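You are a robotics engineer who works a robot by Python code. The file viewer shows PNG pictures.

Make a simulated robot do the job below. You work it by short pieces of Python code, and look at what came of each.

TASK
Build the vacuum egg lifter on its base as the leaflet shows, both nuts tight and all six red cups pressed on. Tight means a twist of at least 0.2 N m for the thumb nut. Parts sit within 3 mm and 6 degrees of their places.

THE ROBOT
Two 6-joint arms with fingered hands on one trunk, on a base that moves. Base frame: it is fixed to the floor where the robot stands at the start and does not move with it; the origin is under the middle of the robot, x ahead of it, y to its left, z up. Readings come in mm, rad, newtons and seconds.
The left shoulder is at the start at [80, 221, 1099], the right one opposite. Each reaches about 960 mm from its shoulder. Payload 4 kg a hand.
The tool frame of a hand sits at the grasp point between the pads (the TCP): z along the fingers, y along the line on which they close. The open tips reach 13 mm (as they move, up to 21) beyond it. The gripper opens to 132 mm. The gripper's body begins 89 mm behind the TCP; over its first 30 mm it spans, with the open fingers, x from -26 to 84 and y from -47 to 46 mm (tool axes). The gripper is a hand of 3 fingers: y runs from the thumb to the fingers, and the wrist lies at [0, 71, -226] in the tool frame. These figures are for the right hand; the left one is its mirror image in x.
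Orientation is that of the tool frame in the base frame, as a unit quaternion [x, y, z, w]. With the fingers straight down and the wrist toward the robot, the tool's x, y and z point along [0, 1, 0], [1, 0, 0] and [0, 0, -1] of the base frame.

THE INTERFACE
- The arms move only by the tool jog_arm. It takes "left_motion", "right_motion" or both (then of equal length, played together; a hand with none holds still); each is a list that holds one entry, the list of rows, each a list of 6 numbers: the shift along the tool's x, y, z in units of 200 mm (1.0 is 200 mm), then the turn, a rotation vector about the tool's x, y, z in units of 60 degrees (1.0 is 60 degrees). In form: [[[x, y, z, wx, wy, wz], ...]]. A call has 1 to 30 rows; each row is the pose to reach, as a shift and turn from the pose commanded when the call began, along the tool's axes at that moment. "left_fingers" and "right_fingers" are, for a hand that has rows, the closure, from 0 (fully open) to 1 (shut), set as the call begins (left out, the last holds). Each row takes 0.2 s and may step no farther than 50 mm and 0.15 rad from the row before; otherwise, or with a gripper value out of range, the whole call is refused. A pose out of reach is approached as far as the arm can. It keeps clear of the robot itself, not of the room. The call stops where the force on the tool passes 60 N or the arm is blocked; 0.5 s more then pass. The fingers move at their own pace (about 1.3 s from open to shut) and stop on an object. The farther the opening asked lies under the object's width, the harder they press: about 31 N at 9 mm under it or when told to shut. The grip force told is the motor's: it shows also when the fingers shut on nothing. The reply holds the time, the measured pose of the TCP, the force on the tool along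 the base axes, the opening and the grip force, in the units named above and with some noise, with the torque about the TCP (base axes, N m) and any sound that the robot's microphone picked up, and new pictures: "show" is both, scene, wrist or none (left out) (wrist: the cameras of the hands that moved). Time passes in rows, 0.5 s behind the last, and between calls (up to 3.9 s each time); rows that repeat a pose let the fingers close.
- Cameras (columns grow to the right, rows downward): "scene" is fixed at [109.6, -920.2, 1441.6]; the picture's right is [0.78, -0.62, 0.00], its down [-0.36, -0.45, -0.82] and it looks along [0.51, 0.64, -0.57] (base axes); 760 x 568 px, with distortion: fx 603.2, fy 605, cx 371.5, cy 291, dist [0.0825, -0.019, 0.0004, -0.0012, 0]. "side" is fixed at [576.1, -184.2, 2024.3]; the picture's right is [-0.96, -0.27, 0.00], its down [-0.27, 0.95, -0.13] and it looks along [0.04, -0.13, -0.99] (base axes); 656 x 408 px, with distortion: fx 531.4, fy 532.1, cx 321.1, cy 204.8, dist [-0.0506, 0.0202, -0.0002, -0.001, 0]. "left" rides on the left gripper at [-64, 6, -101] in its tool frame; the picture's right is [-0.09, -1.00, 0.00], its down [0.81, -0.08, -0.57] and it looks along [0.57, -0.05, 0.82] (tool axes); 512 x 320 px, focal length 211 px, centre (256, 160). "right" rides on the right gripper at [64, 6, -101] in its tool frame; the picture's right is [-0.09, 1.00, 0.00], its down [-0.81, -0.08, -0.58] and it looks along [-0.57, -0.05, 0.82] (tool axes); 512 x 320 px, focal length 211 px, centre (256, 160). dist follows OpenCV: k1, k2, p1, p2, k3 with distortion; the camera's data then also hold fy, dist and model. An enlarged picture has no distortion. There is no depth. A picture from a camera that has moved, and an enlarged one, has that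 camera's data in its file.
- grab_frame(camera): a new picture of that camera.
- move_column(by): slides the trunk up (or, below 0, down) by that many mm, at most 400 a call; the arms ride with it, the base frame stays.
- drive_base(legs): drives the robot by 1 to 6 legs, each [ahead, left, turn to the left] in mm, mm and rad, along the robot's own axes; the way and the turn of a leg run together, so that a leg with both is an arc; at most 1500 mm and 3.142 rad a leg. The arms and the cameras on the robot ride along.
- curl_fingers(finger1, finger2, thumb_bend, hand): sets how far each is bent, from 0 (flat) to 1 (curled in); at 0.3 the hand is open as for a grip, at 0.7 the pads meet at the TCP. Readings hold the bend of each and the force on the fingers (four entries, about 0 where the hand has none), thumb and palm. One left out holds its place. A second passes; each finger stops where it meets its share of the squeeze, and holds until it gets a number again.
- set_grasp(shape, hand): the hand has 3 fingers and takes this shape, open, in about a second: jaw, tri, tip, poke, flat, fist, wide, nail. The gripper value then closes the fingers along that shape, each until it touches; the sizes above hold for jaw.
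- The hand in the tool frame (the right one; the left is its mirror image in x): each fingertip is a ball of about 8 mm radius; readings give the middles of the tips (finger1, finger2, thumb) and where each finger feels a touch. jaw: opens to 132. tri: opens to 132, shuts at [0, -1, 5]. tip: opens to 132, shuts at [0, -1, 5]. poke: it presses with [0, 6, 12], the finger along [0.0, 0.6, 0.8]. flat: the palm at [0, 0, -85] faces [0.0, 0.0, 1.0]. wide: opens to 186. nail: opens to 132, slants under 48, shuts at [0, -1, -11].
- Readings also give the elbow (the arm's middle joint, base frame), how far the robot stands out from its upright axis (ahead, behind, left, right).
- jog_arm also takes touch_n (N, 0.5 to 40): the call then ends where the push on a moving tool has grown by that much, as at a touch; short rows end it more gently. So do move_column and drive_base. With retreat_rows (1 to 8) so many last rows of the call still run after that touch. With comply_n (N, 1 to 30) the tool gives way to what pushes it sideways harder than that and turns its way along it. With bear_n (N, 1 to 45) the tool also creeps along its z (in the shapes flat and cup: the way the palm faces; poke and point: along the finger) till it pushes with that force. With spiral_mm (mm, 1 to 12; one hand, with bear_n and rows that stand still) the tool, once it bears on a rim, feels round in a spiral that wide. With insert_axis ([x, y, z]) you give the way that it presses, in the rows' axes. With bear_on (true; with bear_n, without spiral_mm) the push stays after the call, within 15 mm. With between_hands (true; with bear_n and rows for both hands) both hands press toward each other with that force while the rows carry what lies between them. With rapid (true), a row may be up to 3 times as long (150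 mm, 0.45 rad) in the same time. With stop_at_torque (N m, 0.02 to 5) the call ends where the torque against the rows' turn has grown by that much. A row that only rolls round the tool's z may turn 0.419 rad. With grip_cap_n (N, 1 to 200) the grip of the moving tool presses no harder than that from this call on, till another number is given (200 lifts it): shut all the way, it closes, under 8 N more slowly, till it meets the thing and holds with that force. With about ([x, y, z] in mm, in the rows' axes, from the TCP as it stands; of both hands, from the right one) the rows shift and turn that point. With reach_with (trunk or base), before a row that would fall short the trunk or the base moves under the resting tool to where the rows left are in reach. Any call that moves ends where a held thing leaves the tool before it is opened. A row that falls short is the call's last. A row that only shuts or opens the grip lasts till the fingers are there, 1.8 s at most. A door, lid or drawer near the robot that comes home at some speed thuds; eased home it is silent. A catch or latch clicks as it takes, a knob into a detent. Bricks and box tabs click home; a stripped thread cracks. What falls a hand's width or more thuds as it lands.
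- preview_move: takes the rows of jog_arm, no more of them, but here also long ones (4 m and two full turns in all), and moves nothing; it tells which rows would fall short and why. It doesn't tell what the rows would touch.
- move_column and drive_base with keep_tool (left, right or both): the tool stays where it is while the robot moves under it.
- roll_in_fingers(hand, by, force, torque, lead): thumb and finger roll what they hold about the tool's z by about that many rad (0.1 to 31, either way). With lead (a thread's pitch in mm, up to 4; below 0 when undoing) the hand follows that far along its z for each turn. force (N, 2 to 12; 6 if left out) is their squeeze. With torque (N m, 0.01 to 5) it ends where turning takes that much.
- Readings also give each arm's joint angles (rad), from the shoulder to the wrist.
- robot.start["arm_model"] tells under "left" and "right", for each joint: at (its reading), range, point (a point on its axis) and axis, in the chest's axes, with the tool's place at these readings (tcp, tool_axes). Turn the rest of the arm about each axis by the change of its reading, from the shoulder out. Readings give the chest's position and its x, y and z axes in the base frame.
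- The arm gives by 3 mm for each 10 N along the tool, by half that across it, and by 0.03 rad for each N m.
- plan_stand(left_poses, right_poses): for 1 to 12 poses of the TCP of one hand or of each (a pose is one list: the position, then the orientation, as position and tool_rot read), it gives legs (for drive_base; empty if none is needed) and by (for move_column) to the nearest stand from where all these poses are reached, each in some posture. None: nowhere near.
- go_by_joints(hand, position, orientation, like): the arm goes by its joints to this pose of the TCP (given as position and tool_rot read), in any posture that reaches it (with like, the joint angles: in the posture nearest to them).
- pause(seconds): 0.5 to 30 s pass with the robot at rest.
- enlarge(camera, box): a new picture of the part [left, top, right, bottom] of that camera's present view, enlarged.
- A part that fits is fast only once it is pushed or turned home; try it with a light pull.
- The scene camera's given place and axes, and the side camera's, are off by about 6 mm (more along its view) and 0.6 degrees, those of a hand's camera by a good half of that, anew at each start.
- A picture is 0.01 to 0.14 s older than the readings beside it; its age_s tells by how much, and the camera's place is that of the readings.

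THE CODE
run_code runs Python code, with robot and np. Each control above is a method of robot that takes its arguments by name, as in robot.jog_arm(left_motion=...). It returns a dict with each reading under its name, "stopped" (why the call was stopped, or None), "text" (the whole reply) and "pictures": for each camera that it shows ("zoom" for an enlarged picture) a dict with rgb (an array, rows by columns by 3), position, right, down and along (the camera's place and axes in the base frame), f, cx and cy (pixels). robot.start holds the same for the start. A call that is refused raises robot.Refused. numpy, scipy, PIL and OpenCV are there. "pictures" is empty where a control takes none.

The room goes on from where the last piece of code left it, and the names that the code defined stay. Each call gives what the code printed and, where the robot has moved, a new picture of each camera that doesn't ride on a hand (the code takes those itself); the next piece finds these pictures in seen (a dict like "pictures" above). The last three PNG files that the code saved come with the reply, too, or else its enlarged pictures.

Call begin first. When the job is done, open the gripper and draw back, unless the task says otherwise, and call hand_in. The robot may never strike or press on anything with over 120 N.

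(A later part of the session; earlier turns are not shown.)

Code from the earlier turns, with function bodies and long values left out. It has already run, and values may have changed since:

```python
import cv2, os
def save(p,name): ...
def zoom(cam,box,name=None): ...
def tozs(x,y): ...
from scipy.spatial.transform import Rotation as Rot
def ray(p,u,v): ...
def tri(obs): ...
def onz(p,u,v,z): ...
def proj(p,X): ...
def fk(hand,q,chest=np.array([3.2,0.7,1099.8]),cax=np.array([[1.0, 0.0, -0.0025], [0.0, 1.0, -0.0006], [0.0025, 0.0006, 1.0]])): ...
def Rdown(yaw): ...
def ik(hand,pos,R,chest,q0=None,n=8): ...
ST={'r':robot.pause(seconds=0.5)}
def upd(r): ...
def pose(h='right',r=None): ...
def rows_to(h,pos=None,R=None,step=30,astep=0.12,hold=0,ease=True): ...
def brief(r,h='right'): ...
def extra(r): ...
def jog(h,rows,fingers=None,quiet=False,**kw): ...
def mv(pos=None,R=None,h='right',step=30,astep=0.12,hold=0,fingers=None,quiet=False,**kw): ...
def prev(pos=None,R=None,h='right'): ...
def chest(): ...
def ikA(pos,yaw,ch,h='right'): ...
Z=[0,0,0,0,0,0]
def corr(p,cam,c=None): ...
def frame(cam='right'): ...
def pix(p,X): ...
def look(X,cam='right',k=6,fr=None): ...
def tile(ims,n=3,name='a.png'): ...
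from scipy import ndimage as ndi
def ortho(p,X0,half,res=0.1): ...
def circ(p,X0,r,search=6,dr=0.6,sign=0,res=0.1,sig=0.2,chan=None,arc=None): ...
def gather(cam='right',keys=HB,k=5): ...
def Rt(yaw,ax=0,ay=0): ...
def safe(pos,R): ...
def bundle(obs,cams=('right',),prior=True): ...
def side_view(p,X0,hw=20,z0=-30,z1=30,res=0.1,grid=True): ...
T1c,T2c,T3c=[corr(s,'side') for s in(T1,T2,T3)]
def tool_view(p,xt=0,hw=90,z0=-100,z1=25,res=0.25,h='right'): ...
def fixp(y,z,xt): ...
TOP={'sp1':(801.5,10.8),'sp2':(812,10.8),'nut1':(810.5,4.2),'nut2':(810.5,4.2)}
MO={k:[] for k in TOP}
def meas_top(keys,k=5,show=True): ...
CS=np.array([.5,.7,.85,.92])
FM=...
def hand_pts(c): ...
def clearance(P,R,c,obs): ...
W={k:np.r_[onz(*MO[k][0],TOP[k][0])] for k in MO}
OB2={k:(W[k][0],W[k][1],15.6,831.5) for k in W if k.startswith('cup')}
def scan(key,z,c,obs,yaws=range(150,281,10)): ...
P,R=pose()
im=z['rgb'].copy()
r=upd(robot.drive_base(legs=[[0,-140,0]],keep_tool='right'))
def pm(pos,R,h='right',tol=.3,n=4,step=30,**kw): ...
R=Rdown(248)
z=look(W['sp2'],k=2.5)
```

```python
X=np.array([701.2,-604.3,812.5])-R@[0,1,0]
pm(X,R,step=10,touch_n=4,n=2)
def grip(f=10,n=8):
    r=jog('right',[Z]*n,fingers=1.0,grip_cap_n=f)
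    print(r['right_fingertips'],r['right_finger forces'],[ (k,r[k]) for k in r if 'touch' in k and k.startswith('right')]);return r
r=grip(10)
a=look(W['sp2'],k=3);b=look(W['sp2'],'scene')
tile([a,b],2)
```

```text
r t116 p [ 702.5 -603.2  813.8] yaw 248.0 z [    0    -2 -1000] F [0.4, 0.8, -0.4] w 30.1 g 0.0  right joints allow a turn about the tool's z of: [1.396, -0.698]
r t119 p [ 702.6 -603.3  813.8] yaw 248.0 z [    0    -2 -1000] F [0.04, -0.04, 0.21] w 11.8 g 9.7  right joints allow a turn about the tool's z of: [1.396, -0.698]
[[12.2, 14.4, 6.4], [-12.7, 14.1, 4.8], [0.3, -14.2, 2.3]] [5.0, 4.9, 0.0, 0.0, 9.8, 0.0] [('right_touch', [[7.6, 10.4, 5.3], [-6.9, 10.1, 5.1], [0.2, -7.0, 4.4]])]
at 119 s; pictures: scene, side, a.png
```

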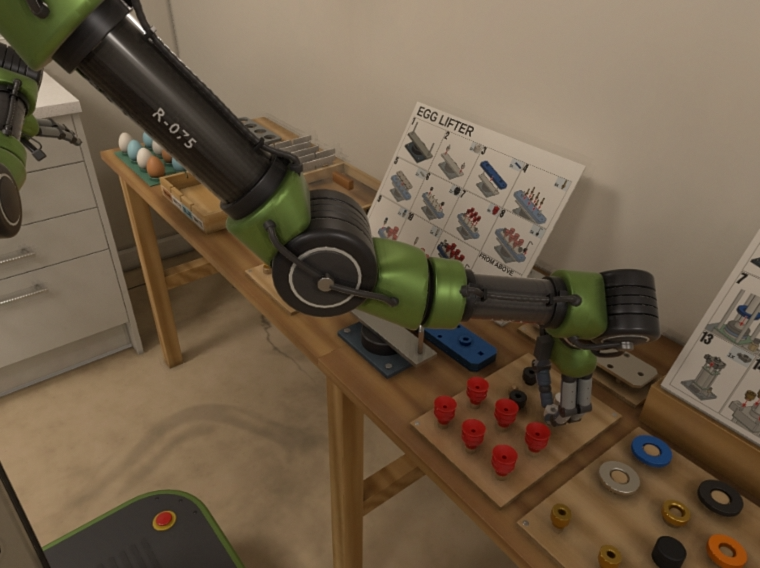

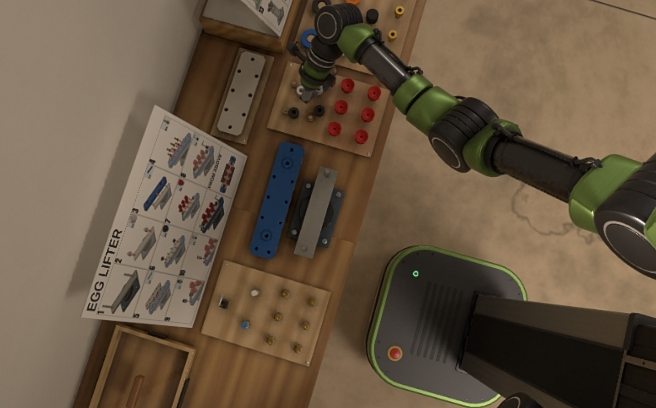

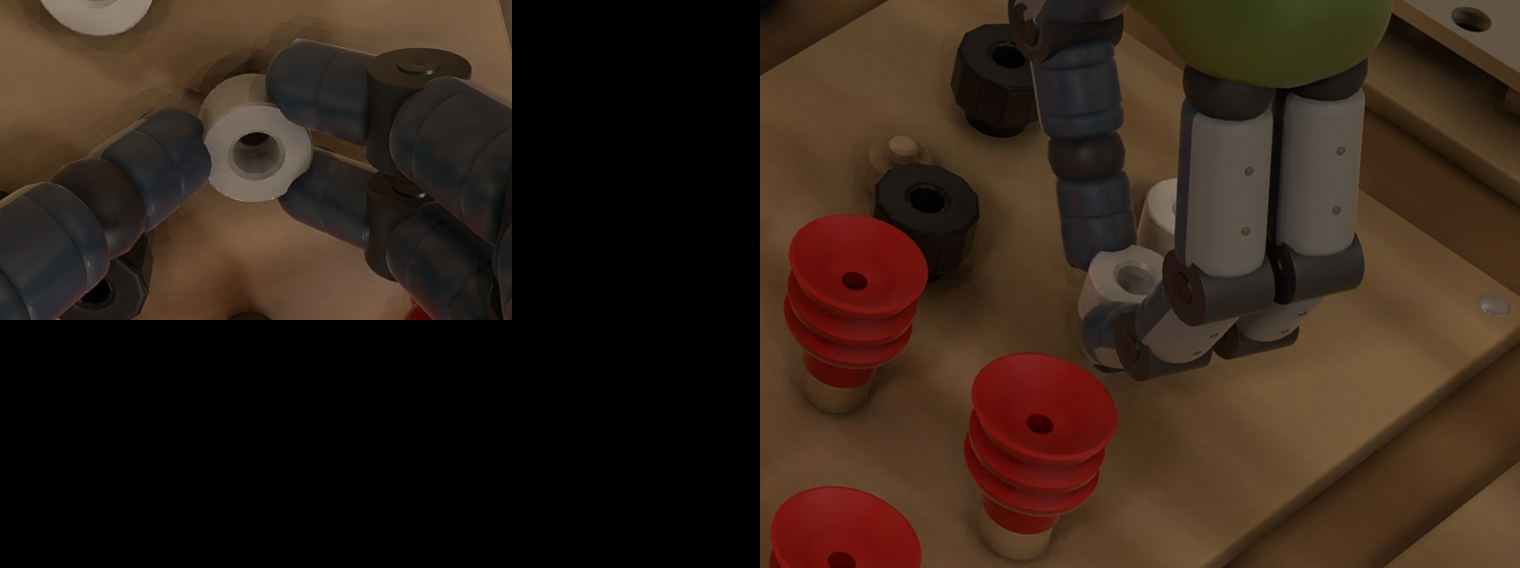

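```python
P,_=pose()
mv(P+[0,0,20],R,step=6);mv(P+[0,0,130],R)
R=Rdown(225)
mv([630,-400,945],R);
pm(np.array([628,-230,915])-R@[0,3,0],R,n=2)
P,Rm=pose()
a=look(P+Rm@[0,3,12],k=4);b=look([628,-230,895],'scene')
tile([cv2.resize(a['rgb'],None,fx=1.75,fy=1.75),b],2)
c=circ(a,P+Rm@[0,3,1.8],4.5,3,dr=.3);print(Rm.T@(c['X']-P),c['r'],c['inl'])
c2=circ(a,P+Rm@[0,3,1.8],10.9,3,dr=.3);print(Rm.T@(c2['X']-P),c2['r'],c2['inl'])
tile([c['vis'],c2['vis']],2,'b.png')
```

```text
r t120 p [ 703.6 -603.5  833.4] yaw 248.0 z [    0    -2 -1000] F [-0.1, 0.6, -0.5] w 11.3 g 9.4  right joints allow a turn about the tool's z of: [1.396, -1.222]
r t122 p [ 699.2 -602.5  942.6] yaw 247.9 z [    4     7 -1000] F [0.2, 0.4, -0.6] w 11.3 g 9.9  right joints allow a turn about the tool's z of: [1.396, -0.175]
r t124 p [ 630.3 -402.5  946.1] yaw 225.1 z [   -2    -6 -1000] F [0.8, 0.0, 0.6] w 11.3 g 10.1  right joints allow a turn about the tool's z of: [0.698, -0.698]
r t127 p [ 631.2 -229.   916.4] yaw 225.0 z [   -2     1 -1000] F [0.5, -0.5, -0.3] w 11.3 g 9.5  right joints allow a turn about the tool's z of: [0.349, -1.222]
[-0.91  0.51  1.8 ] 4.502026783250453 0.9555555555555556
[-1.18  0.24  1.8 ] 10.800946917722747 0.4222222222222222
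at 127 s; pictures: scene, side, a.png, b.png
```

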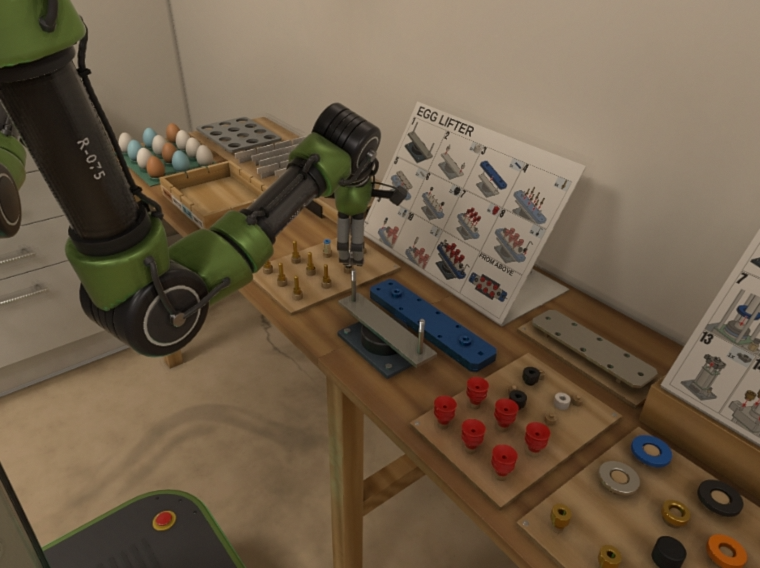

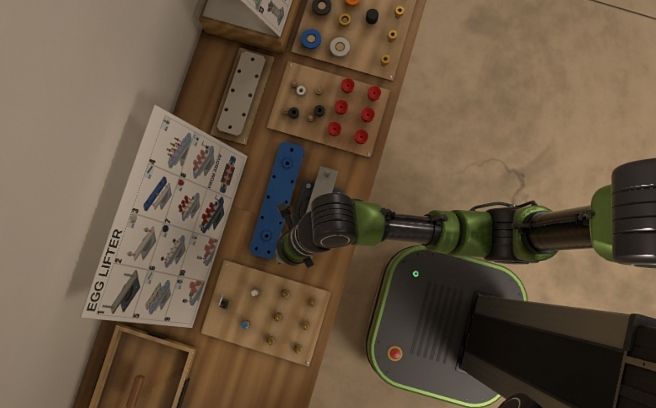

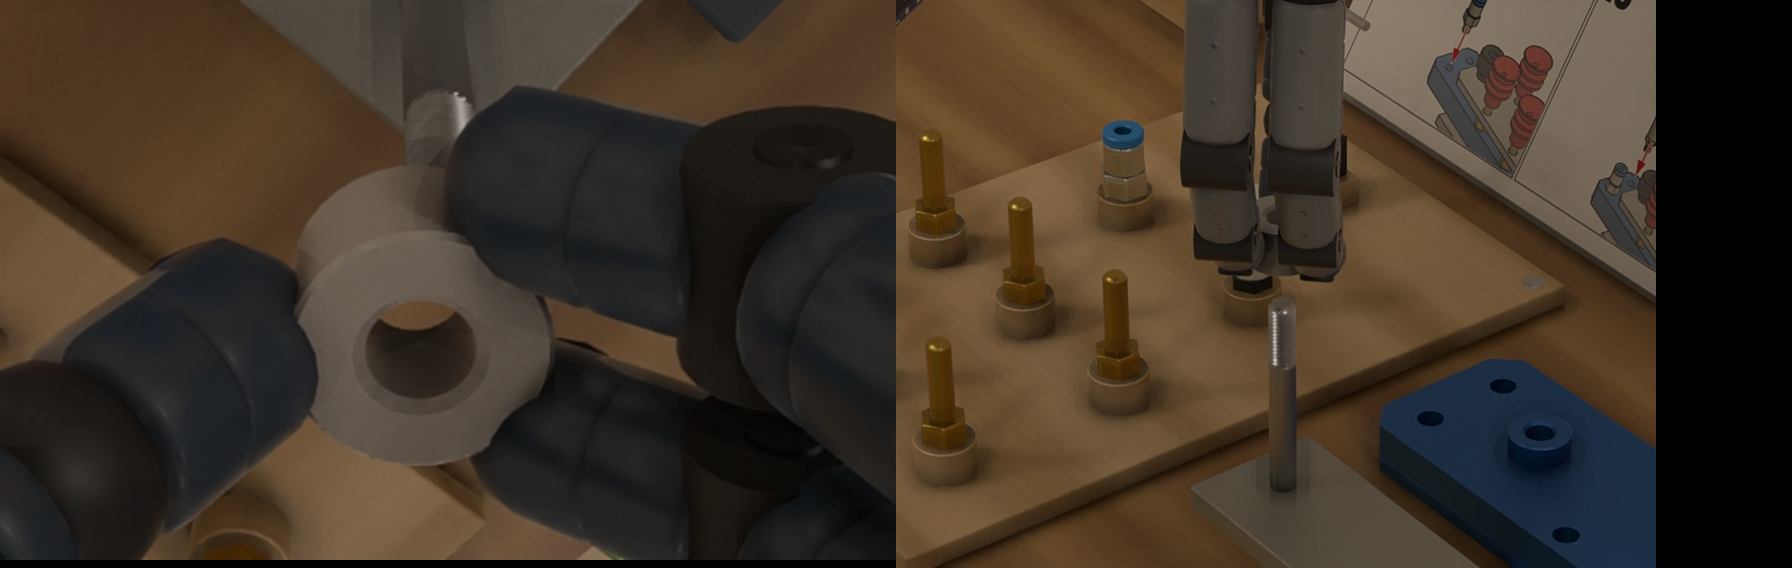

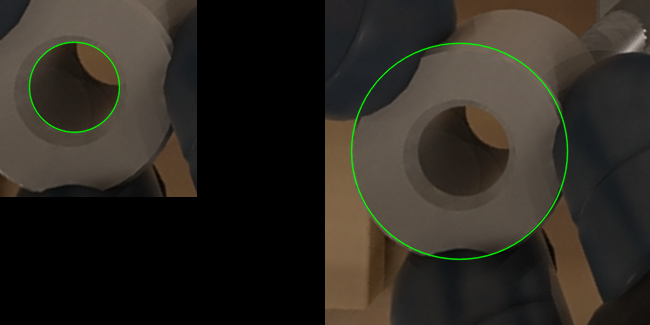

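```python
def edges(p,X0,r,z0,z1,search=4,res=.05,dr=.4):
    X0=np.array(X0,float);d=X0-p['position'];d[2]=0;D=np.linalg.norm(d);d/=D;rt=np.array([d[1],-d[0],0])
    s=np.arange(-r-search-1,r+search+1,res);zz=np.arange(z0,z1,.1)
    X=np.r_[X0[:2],0]+s[None,:,None]*rt+zz[:,None,None]*np.array([0,0,1.]);uv=pix(p,X)-.5
    im=cv2.remap(p['rgb'],uv[...,0].astype(np.float32),uv[...,1].astype(np.float32),cv2.INTER_CUBIC).astype(float)
    g=np.median(np.linalg.norm(ndi.gaussian_filter(np.log(im+8),(2,3,0),order=(0,1,0)),axis=2),0);g=np.sqrt(g)
    best=(0,)
    for w in range(int(2*(r-dr)/res),int(2*(r+dr)/res)+1):
        sc=g[:-w]*g[w:];i=sc.argmax()
        if sc[i]>best[0]: best=(sc[i],i,w)
    _,i,w=best;off=(s[i]+s[i+w])/2
    vis=im[::-1].astype(np.uint8).copy();vis=(255*(vis/255)**.7).astype(np.uint8);vis[::4,i]=vis[::4,i+w]=(0,255,0)
    return dict(X=X0+off*rt,rt=rt,r=w*res/2,off=off,vis=vis)
pm(np.array([628,-230,915])-R@[22,0,0],R,n=1)
a=look([628,-230,880],k=5)
c=circ(a,[628,-230,888],2.8,4,dr=.4);print(c['X'],c['r'],c['inl'])
e=edges(a,[628,-230,888],4,862,884);print(e['X'],e['r'])
e2=edges(look([628,-230,860],'scene'),[628,-230,888],4,830,865);print(e2['X'],e2['r'],e2['rt'])
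tile([a,ortho(a,np.array([628,-230,888.]),15)[0],c['vis'],e['vis'],e2['vis']],3)
```

```text
r t128 p [ 611.5 -213.4  913.6] yaw 225.0 z [   -2     1 -1000] F [0.0, 0.8, -1.0] w 11.3 g 9.7  right joints allow a turn about the tool's z of: [0.175, -1.222]
[ 628.23 -230.75  888.  ] 2.8942747155369895 0.9222222222222223
[ 627.78 -230.2   888.  ] 3.9000000000000004
[ 628.76 -230.57  888.  ] 3.9000000000000004 [ 0.8 -0.6  0. ]
at 128 s; pictures: scene, side, a.png
```

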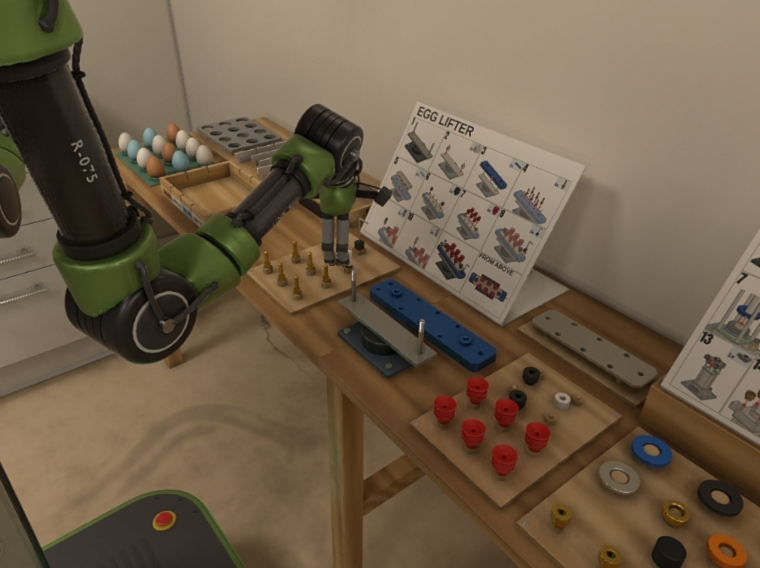

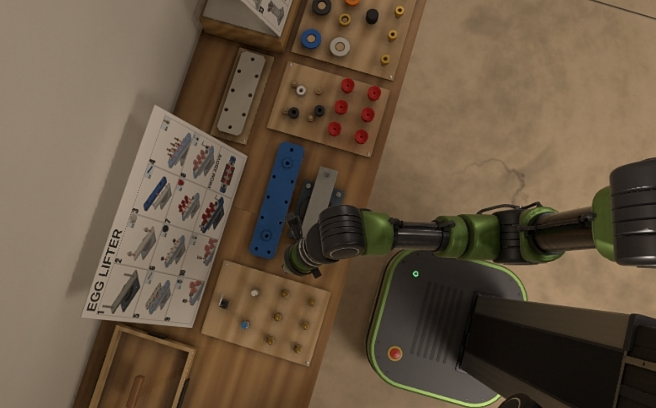

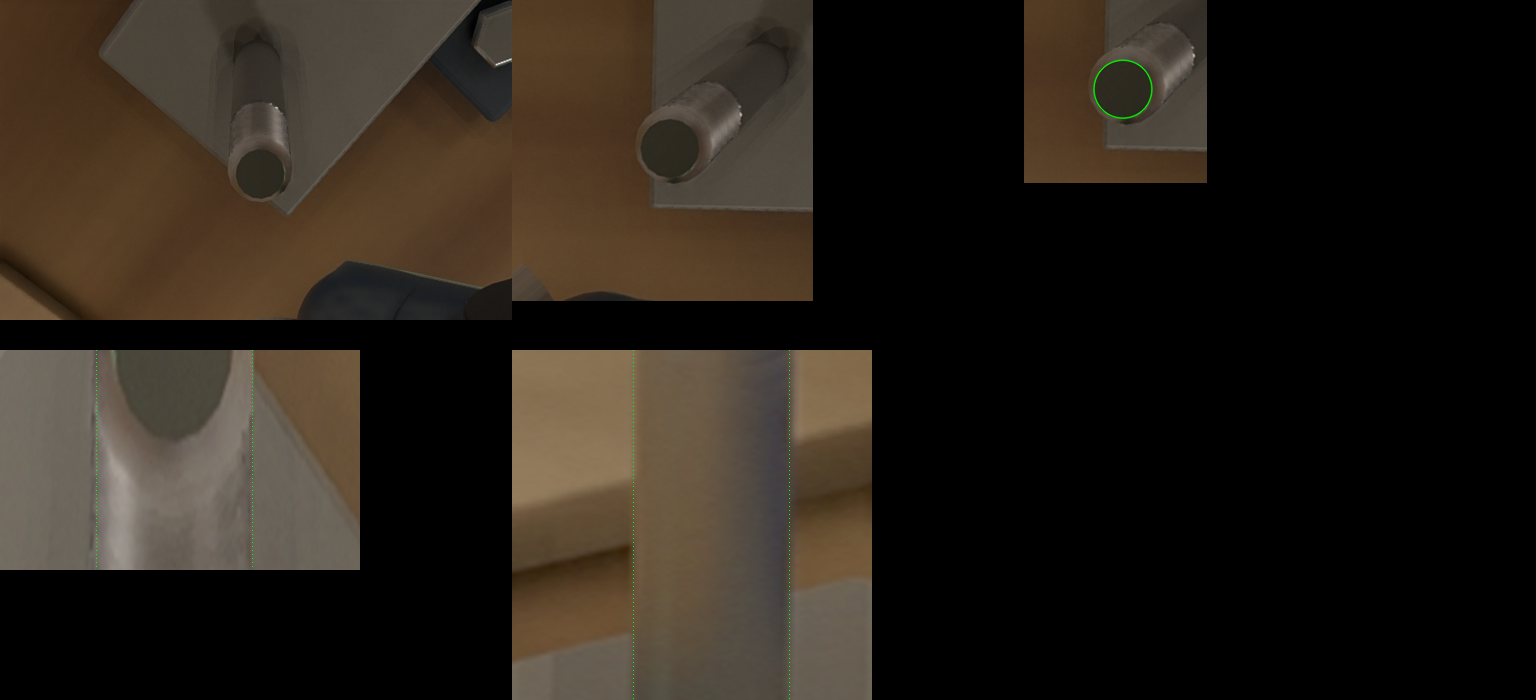

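```python
W['studL']=np.array([628.3,-230.7,888])
def over(X,off,z,R): return np.r_[X[0],X[1],z]-R@np.r_[off[0],off[1],0]
T=over(W['studL'],(-1.2,.3),908,R);print(T)
for i in range(6):
    r=mv(T,R,hold=1,quiet=True);P,Rm=pose();print(P-T,np.degrees(Rot.from_matrix(R.T@Rm).as_rotvec()),r['right_joint angles'],r['chest position'])
```

```text
[ 629.36 -231.34  908.  ]
[ 1.24  0.54 -1.  ] [ 0.02 -0.26 -0.08] [-0.208, 0.03, 0.0, 1.888, 0.372, -1.323, 2.581] [126.9, -138.7, 1426.3]
[ 0.14  0.24 -0.2 ] [-0.12  0.3  -0.08] [-0.211, 0.026, 0.0, 1.894, 0.365, -1.319, 2.581] [126.8, -137.7, 1426.0]
[ 0.74 -0.96 -0.1 ] [ 0.27 -0.24  0.03] [-0.204, 0.026, 0.0, 1.894, 0.377, -1.321, 2.58] [126.7, -137.7, 1426.0]
[1.84 0.74 0.4 ] [0.28 0.38 0.03] [-0.211, 0.024, 0.0, 1.895, 0.368, -1.316, 2.58] [126.7, -137.6, 1426.0]
[-1.96  0.94  0.1 ] [-0.41 -0.08 -0.08] [-0.211, 0.026, 0.0, 1.895, 0.368, -1.33, 2.587] [126.7, -137.7, 1426.0]
[-0.16 -0.16  0.1 ] [-0.03 -0.36  0.03] [-0.206, 0.024, 0.0, 1.895, 0.375, -1.326, 2.581] [126.7, -137.7, 1426.0]
at 132 s; pictures: scene, side
```

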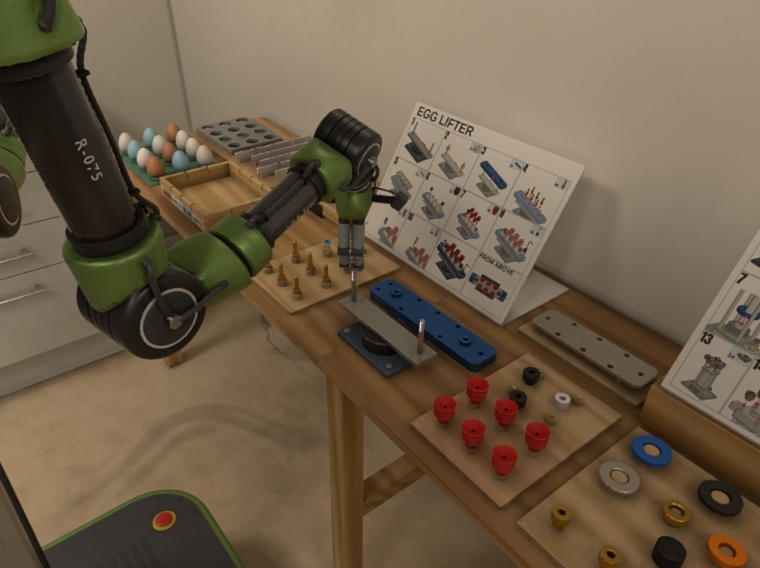

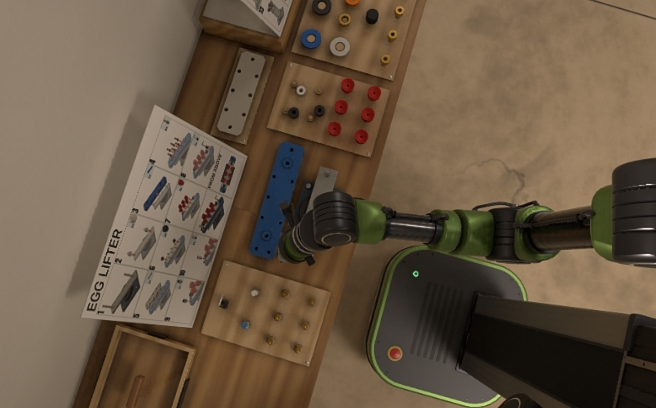

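```python
def wstep(d,h='right',n=1,hold=0,quiet=True,**kw):
    P,Rm=pose(h);v=Rm.T@np.array(d,float)/200
    rows=[list(v*k/n)+[0,0,0] for k in range(1,n+1)]
    return jog(h,rows+[rows[-1]]*hold,quiet=quiet,**kw)
def Fm(r=None,h='right'):
    r=r or ST['r'];return np.array(r.get(h+'_mean force',r[h+'_wrist_force']))
def descend(xy,z,dz=3,g=.7,touch=4,h='right',verbose=True,fmax=None,gf=0):
    for i in range(60):
        P,Rm=pose(h)
        if P[2]<z+.4: break
        e=np.array(xy[:2])-P[:2]
        r=wstep([*(g*e),-min(dz,P[2]-z)],h,hold=2,touch_n=touch);P,Rm=pose(h)
        if verbose: print('  z %.1f'%P[2],'e',P[:2]-xy[:2],'F',Fm(r,h),'w',r[h+'_width'],extra(r) if r['stopped'] else '')
        if r['stopped'] or Fm(r,h)[2]>(fmax or touch): break
    return r
descend(T,890,touch=4)
P,Rm=pose()
tile([look(P+Rm@[0,3,12],k=4),look([628,-230,895],'scene')],2)
```

```text
z 904.9 e [-0.96 -1.06] F [ 0.18 -0.11 -0.07] w 11.3 
  z 902.7 e [ 0.94 -1.66] F [ 0.13 -0.15 -0.45] w 11.6 
  z 901.0 e [0.44 1.14] F [-0.43  0.11  0.14] w 11.6 
  z 897.1 e [-1.66  0.74] F [-0.26  0.26 -0.21] w 11.6 
  z 893.7 e [1.04 0.94] F [-0.84  0.96  0.09] w 11.6 
  z 891.4 e [ 0.44 -0.16] F [-0.66  2.36  0.74] w 11.6 
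  z 889.0 e [-0.16 -0.56] F [-1.41  1.76  0.9 ] w 11.6
at 137 s; pictures: scene, side, a.png
```

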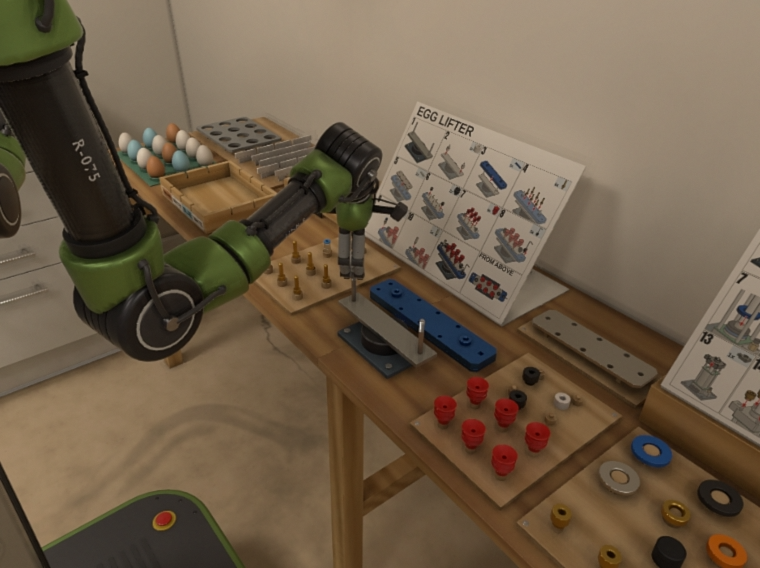

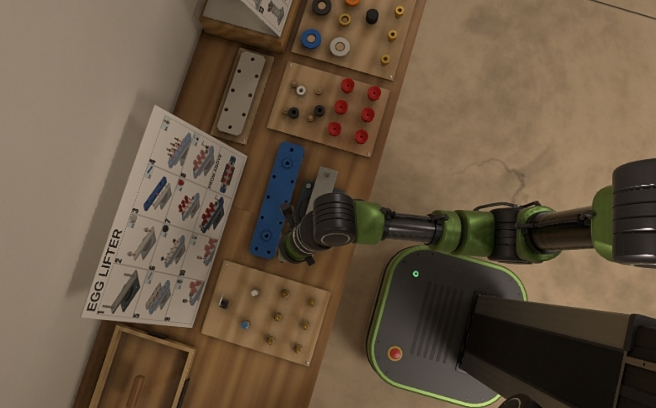

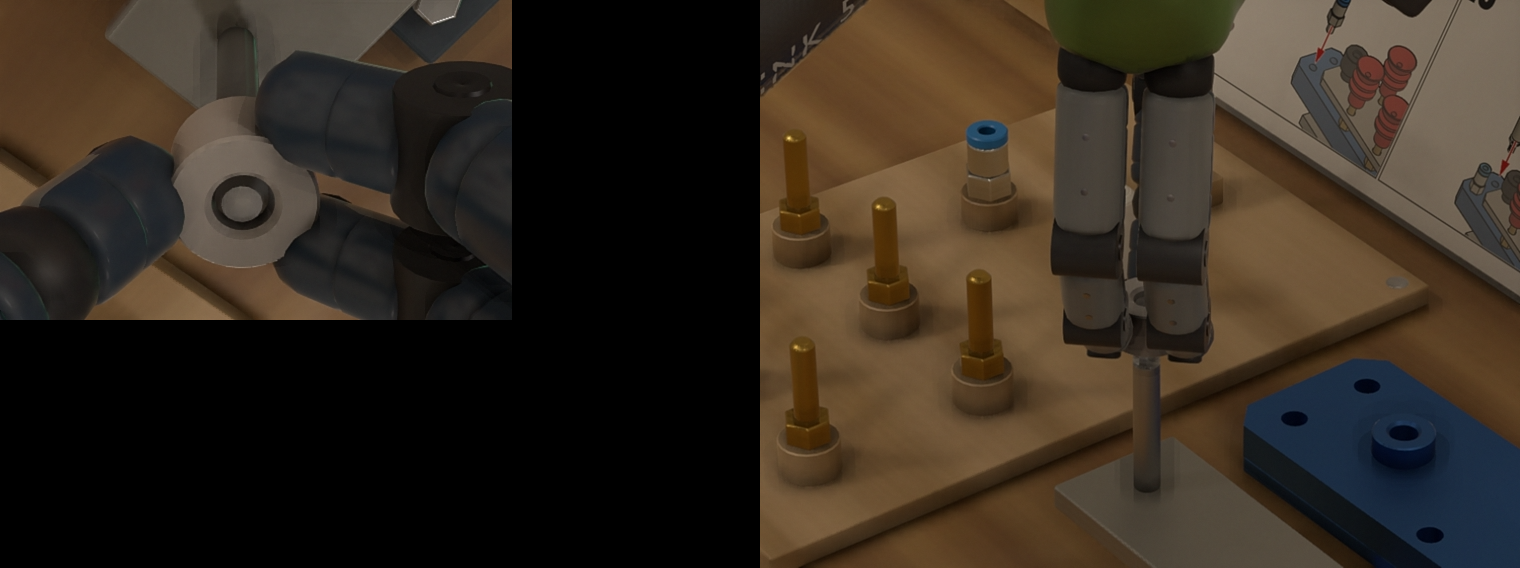

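```python
def slide(z,dz=6,touch=6,gf=.12,h='right',verbose=True,fmax=None):
    for i in range(60):
        P,Rm=pose(h)
        if P[2]<z+.4: break
        f=Fm(None,h)
        r=wstep([*np.clip(gf*f[:2],-1,1),-min(dz,P[2]-z)],h,n=2,hold=2,touch_n=touch);P,Rm=pose(h)
        if verbose: print('  ',P,'F',Fm(r,h),'w',r[h+'_width'],extra(r) if r['stopped'] else '')
        if r['stopped'] or Fm(r,h)[2]>(fmax or touch): break
    return r
slide(845);slide(834,dz=3,touch=4)
P,Rm=pose()
tile([look(P+Rm@[0,3,12],k=4),look([628,-230,840],'scene')],2)
```

```text
[ 629.9 -231.   883.7] F [-0.08  0.55  0.22] w 11.6 
   [ 629.1 -231.6  877.5] F [-1.37  1.57  0.73] w 11.2 
   [ 629.9 -232.1  871.8] F [0.62 2.05 0.41] w 11.3 
   [ 629.8 -230.   866.7] F [-0.74  1.88  0.36] w 11.8 
   [ 630.2 -231.9  859.9] F [-0.2   2.41  0.95] w 11.8 
   [ 629.6 -231.1  854.8] F [-0.24  1.62  0.6 ] w 11.8 
   [ 629.2 -231.   848.4] F [-1.06  2.36  0.91] w 11.8 
   [ 629.3 -230.2  844.7] F [-0.09  1.58  0.02] w 11.4 
   [ 629.2 -230.6  841.7] F [-0.43  1.39  0.71] w 11.4 
   [ 630.  -230.7  838.8] F [-1.19  0.4   0.16] w 11.0 
   [ 629.3 -230.5  836.3] F [-0.28 -1.08  3.38] w 13.0 
r t150 p [ 629.5 -230.3  836.2] yaw 225.1 z [   -1     3 -1000] F [-0.78, -1.27, 7.69] w 13.4 g 9.9 STOP:stopped in row 4 (right hand): the force on the tool changed by as much as was asked; the commanded pose now lies on the row's line, as far along as the tool got right joints allow a turn about the tool's z of: [0.349, -1.571] | stopped in row 4 (right hand): the force on the tool changed by as much as was asked; the commanded pose now lies on the row's line, as far along as the tool got
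   [ 629.5 -230.3  836.2] F [-0.78 -1.27  7.69] w 13.4 right joints allow a turn about the tool's z of: [0.349, -1.571] | stopped in row 4 (right hand): the force on the tool changed by as much as was asked; the commanded pose now lies on the row's line, as far along as the tool got
at 150 s; pictures: scene, side, a.png
```

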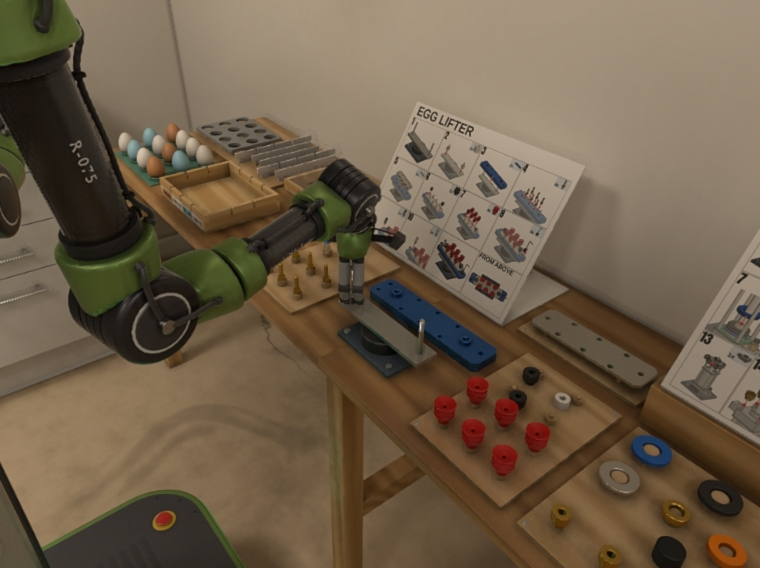

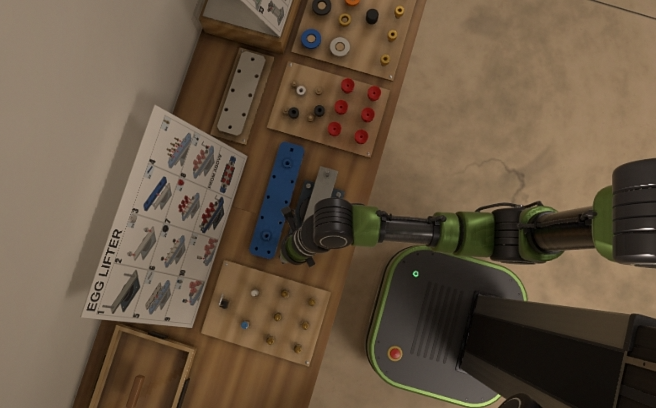

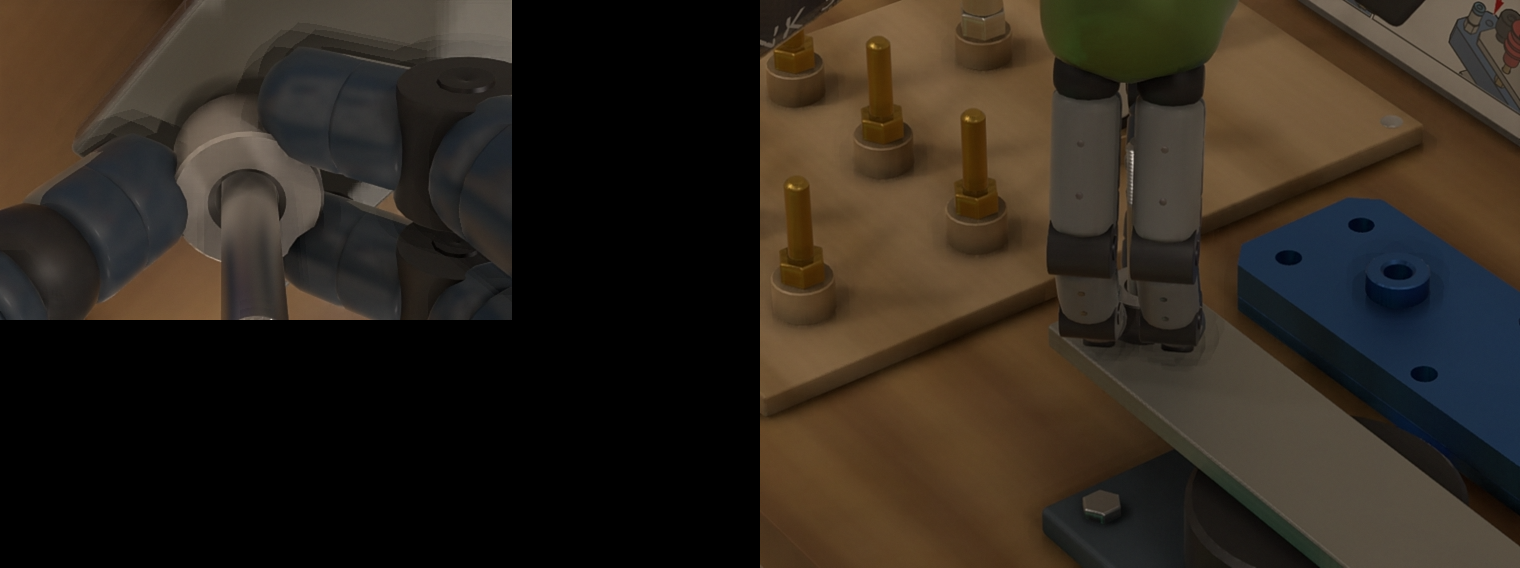

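```python
def extra(r):
    return ' | '.join(l for l in r['text'].split('\n') if not l.startswith(('clock','left_','right_','trunk travel','robot x','stands out','chest ','right joints allow','left joints allow','stopped in row')))
def brief(r,h='right'):
    p,R=pose(h,r)
    yaw=np.degrees(np.arctan2(R[1,1],R[0,1]))%360
    print(h[0],'t%.0f'%r['clock'],'p',p,'yaw %.1f'%yaw,'z',np.round(R[:,2]*1000).astype(int),'F',r.get(h+'_mean force',r[h+'_wrist_force']),'w',r[h+'_width'],'g',r[h+'_gripper_force'],'STOP:'+str(r['stopped'])[:130] if r['stopped'] else '', extra(r))
wstep([0,0,1.5])
jog('right',[Z]*3,fingers=.77)
P,_=pose();mv([P[0],P[1],925],R,step=15)
pm(np.array([625.5,-405,918])-R@[22,0,0],R,n=1)
a=look([625.5,-405,880],k=5)
c=circ(a,[625.5,-405,888],2.9,4,dr=.3);print(c['X'],c['r'],c['inl']);W['studR']=c['X']
OB2['sp2']=(*W['sp2'][:2],7.8,800);OB2['sp2t']=(*W['sp2'][:2],3,805)
scan('sp1',803,.79,OB2,[230,240,245,250,255])
b=look([628,-230,840],'scene')
tile([a,c['vis'],b],3)
```

```text
r t152 p [ 630.8 -229.6  839.2] yaw 225.1 z [    0     4 -1000] F [-0.51, -0.05, -0.13] w 30.9 g 0.1  
r t154 p [ 630.  -229.7  923. ] yaw 225.1 z [    0     4 -1000] F [-0.4, 0.1, 0.1] w 30.9 g 0.1  
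r t155 p [ 610.5 -390.3  919.3] yaw 225.1 z [    5    -4 -1000] F [-0.3, 0.0, 0.5] w 30.9 g 0.1  
[ 625.74 -406.36  888.  ] 2.922060909201079 0.9
230 (np.float64(-0.3), 'sp2') [ 0.74 -1.29  1.55]
240 (np.float64(2.8), 'sp2') [ 0.62 -1.36  1.38]
245 (np.float64(4.8), 'sp2') [ 0.54 -1.39  1.3 ]
250 (np.float64(5.2), 'peg3') [ 0.44 -1.41  1.2 ]
255 (np.float64(3.3), 'peg3') [ 0.21 -1.37  1.07]
at 155 s; pictures: scene, side
```

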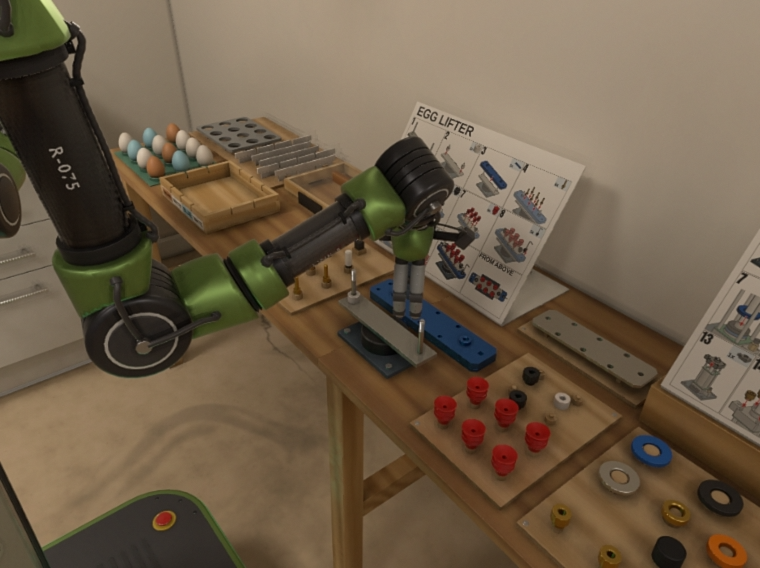

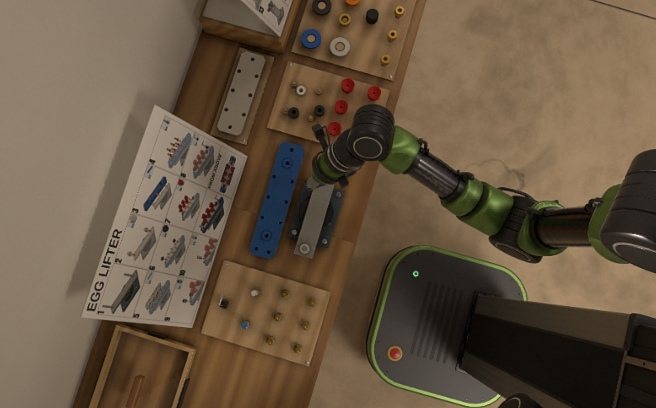

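```python
R=Rdown(247)
mv([640,-420,940],R);mv([*W['sp1'][:2],900],R)
pm(over(W['sp1'],(-1.2,.3),830,R),R,n=1)
meas_top(['sp1'],show=False);W['sp1']=onz(*MO['sp1'][-1],801.5)
T=over(W['sp1'],(-1.2,.3),803,R)
descend(T,803.3,dz=7,touch=3)
tile([look(W['sp1'],k=3),look(W['sp1'],'scene')],2)
```

```text
r t157 p [ 637.6 -421.4  940.3] yaw 246.7 z [    0    -2 -1000] F [-0.7, 0.3, 0.2] w 30.9 g 0.0  
r t160 p [ 743.  -591.7  899.6] yaw 247.2 z [    2    -2 -1000] F [-0.5, 0.4, 1.0] w 30.9 g 0.0  
r t161 p [ 743.7 -594.6  827.7] yaw 247.0 z [   -5     3 -1000] F [0.1, 0.3, 0.2] w 30.9 g 0.0  
sp1 [ 741.19 -594.22  801.5 ] 11.05 0.8666666666666667
  z 821.9 e [-0.01  1.91] F [ 0.18 -0.08  0.31] w 30.9 
  z 814.9 e [-0.11 -1.19] F [ 0.06 -0.3  -0.52] w 30.9 
  z 808.0 e [-0.01  1.61] F [-0.07  0.25  0.23] w 30.9 
  z 803.6 e [ 0.09 -1.59] F [ 0.06 -0.29 -0.16] w 30.9
at 164 s; pictures: scene, side, a.png
```

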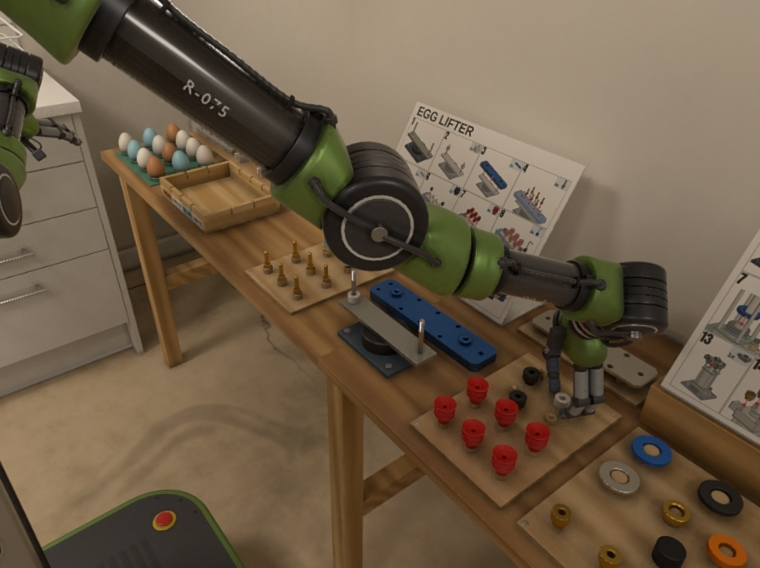

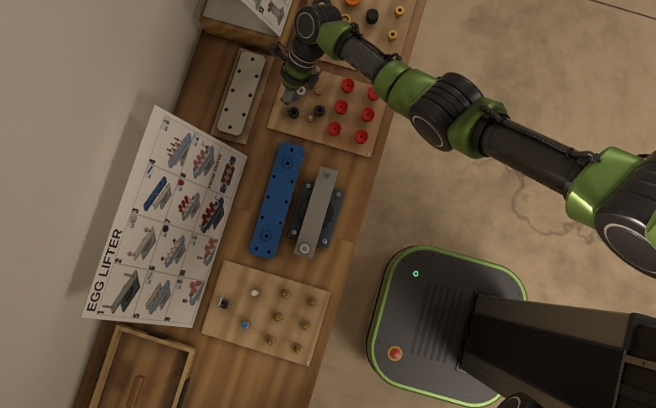

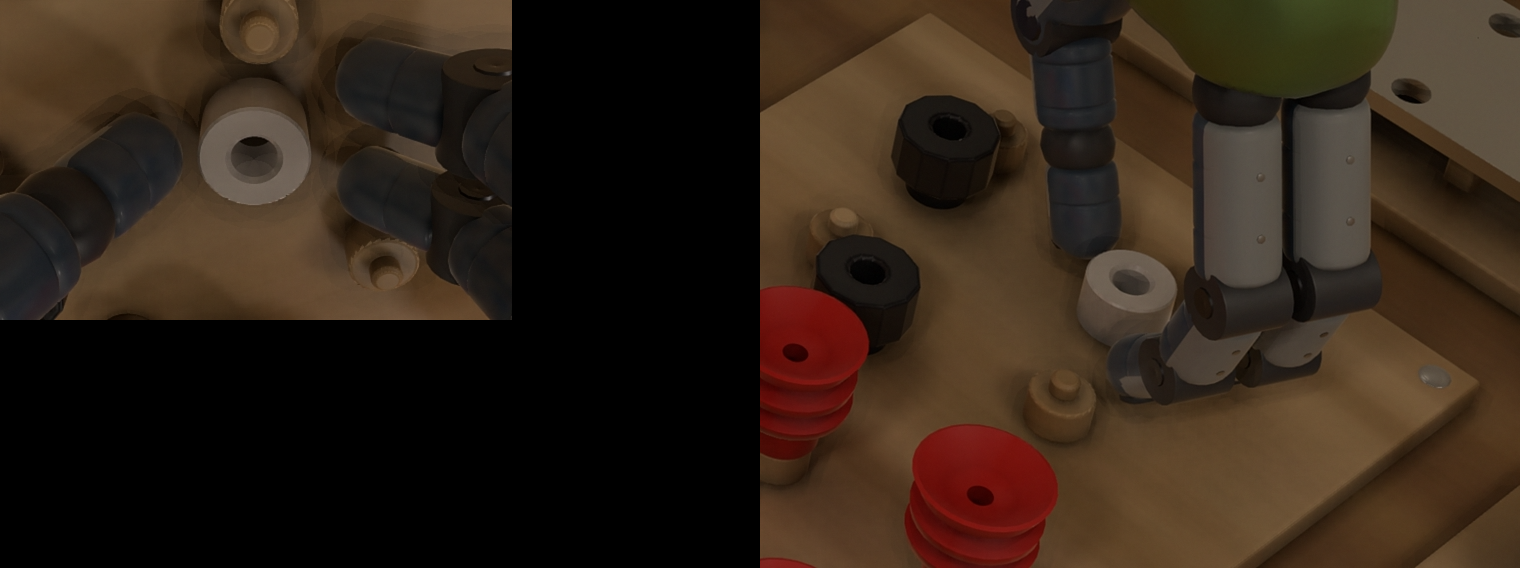

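```python
wstep([0,.3,-1],touch_n=3,quiet=False)
r=grip(10)
P,_=pose();zg=P[2]
mv(P+[0,0,20],R,step=6);mv(P+[0,0,130],R)
R=Rdown(225)
mv([630,-410,935],R)
P,Rm=pose();a=look(P+Rm@[0,3,12],k=4)
c2=circ(a,P+Rm@[0,0,zg-801.5],10.9,3,dr=.3);off=Rm.T@(c2['X']-P);print(off,c2['r'],c2['inl'])
c=circ(a,P+Rm@[0,0,zg-801.5+1],4.5,3,dr=.3);print(Rm.T@(c['X']-P),c['r'],c['inl'])
tile([a,c2['vis'],c['vis']],3)
```

```text
r t165 p [ 742.3 -596.4  803.7] yaw 247.0 z [   -5     3 -1000] F [-0.6, 0.6, 0.6] w 31.2 g 0.0  
r t167 p [ 742.3 -596.3  803.6] yaw 247.0 z [   -5     3 -1000] F [-0.21, -0.48, 1.32] w 13.7 g 9.9  
[[11.5, 12.9, 6.0], [-12.4, 15.1, 4.3], [0.4, -14.8, 4.3]] [4.0, 6.1, 0.1, 0.0, 8.9, 0.1] [('right_touch', [[7.1, 9.6, 4.5], [-8.0, 9.6, 5.0], [-0.6, -8.3, 2.7]])]
r t168 p [ 741.7 -595.5  823.2] yaw 247.0 z [   -4     3 -1000] F [-0.4, -0.1, 0.2] w 13.7 g 10.3  
r t170 p [ 741.6 -595.6  932.2] yaw 247.0 z [    4    -3 -1000] F [0.2, -0.3, 0.0] w 13.7 g 10.0  
r t173 p [ 631.5 -410.9  936.9] yaw 225.0 z [    6     4 -1000] F [0.1, 0.0, 0.4] w 13.8 g 10.0  
[-2.98  1.4   2.09] 11.007526940278284 0.4777777777777778
[-3.16  1.6   3.08] 4.607044455229982 0.9666666666666667
at 173 s; pictures: scene, side, a.png
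```

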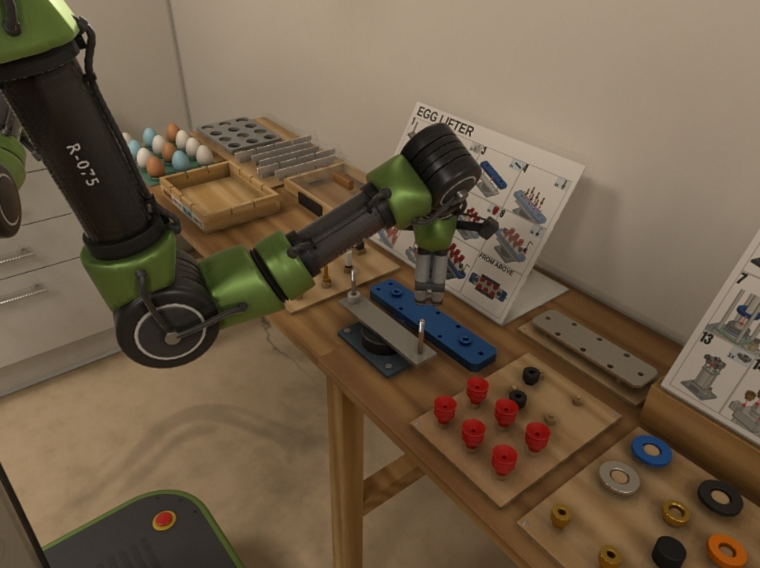

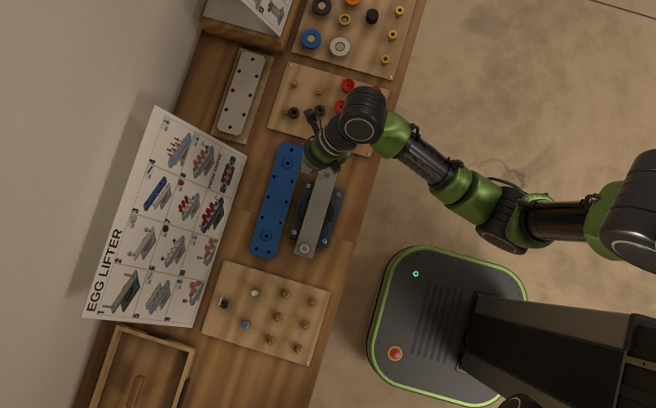

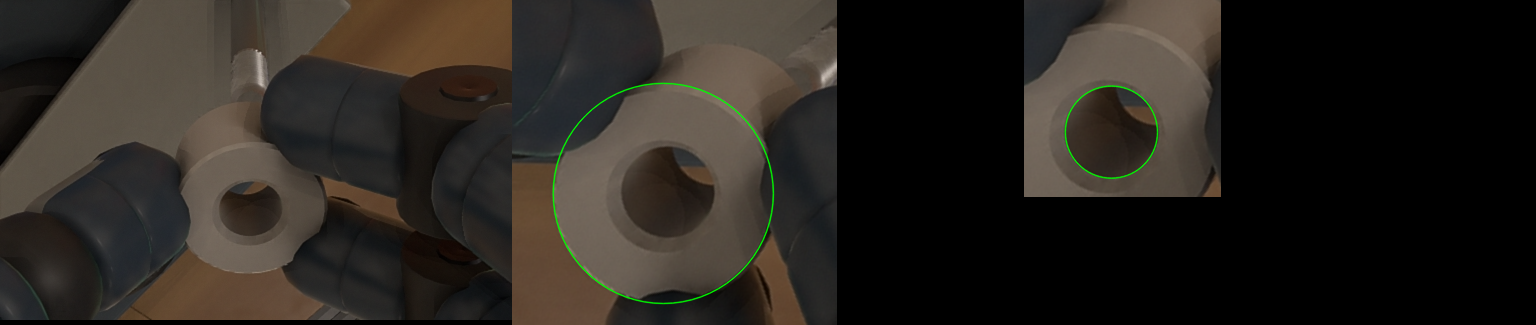

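```python
T=over(W['studR'],(-1.8,1.4),912,R)
mv(T,R)
r=descend(T,890,dz=4,g=.4,touch=4)
P,Rm=pose()
tile([look(P+Rm@[0,3,12],k=4),look(W['studR'],'scene')],2)
```

```text
r t173 p [ 627.6 -404.9  911.3] yaw 225.0 z [   -2    -4 -1000] F [0.2, 0.8, 0.6] w 13.8 g 10.5  
  z 906.3 e [1.4  0.24] F [0.27 0.1  0.15] w 13.8 
  z 902.9 e [-0.4  -0.96] F [ 0.21  0.07 -0.07] w 13.8 
  z 900.3 e [-1.6   0.94] F [-0.21  0.29  0.69] w 13.7 
  z 894.5 e [0.4  0.14] F [-1.44  0.31  0.63] w 13.8 
  z 893.2 e [ 0.5  -0.16] F [-2.79 -0.31  0.53] w 13.8 
  z 889.1 e [-0.6   1.64] F [-1.86 -0.14  0.28] w 13.8
at 178 s; pictures: scene, side, a.png
```

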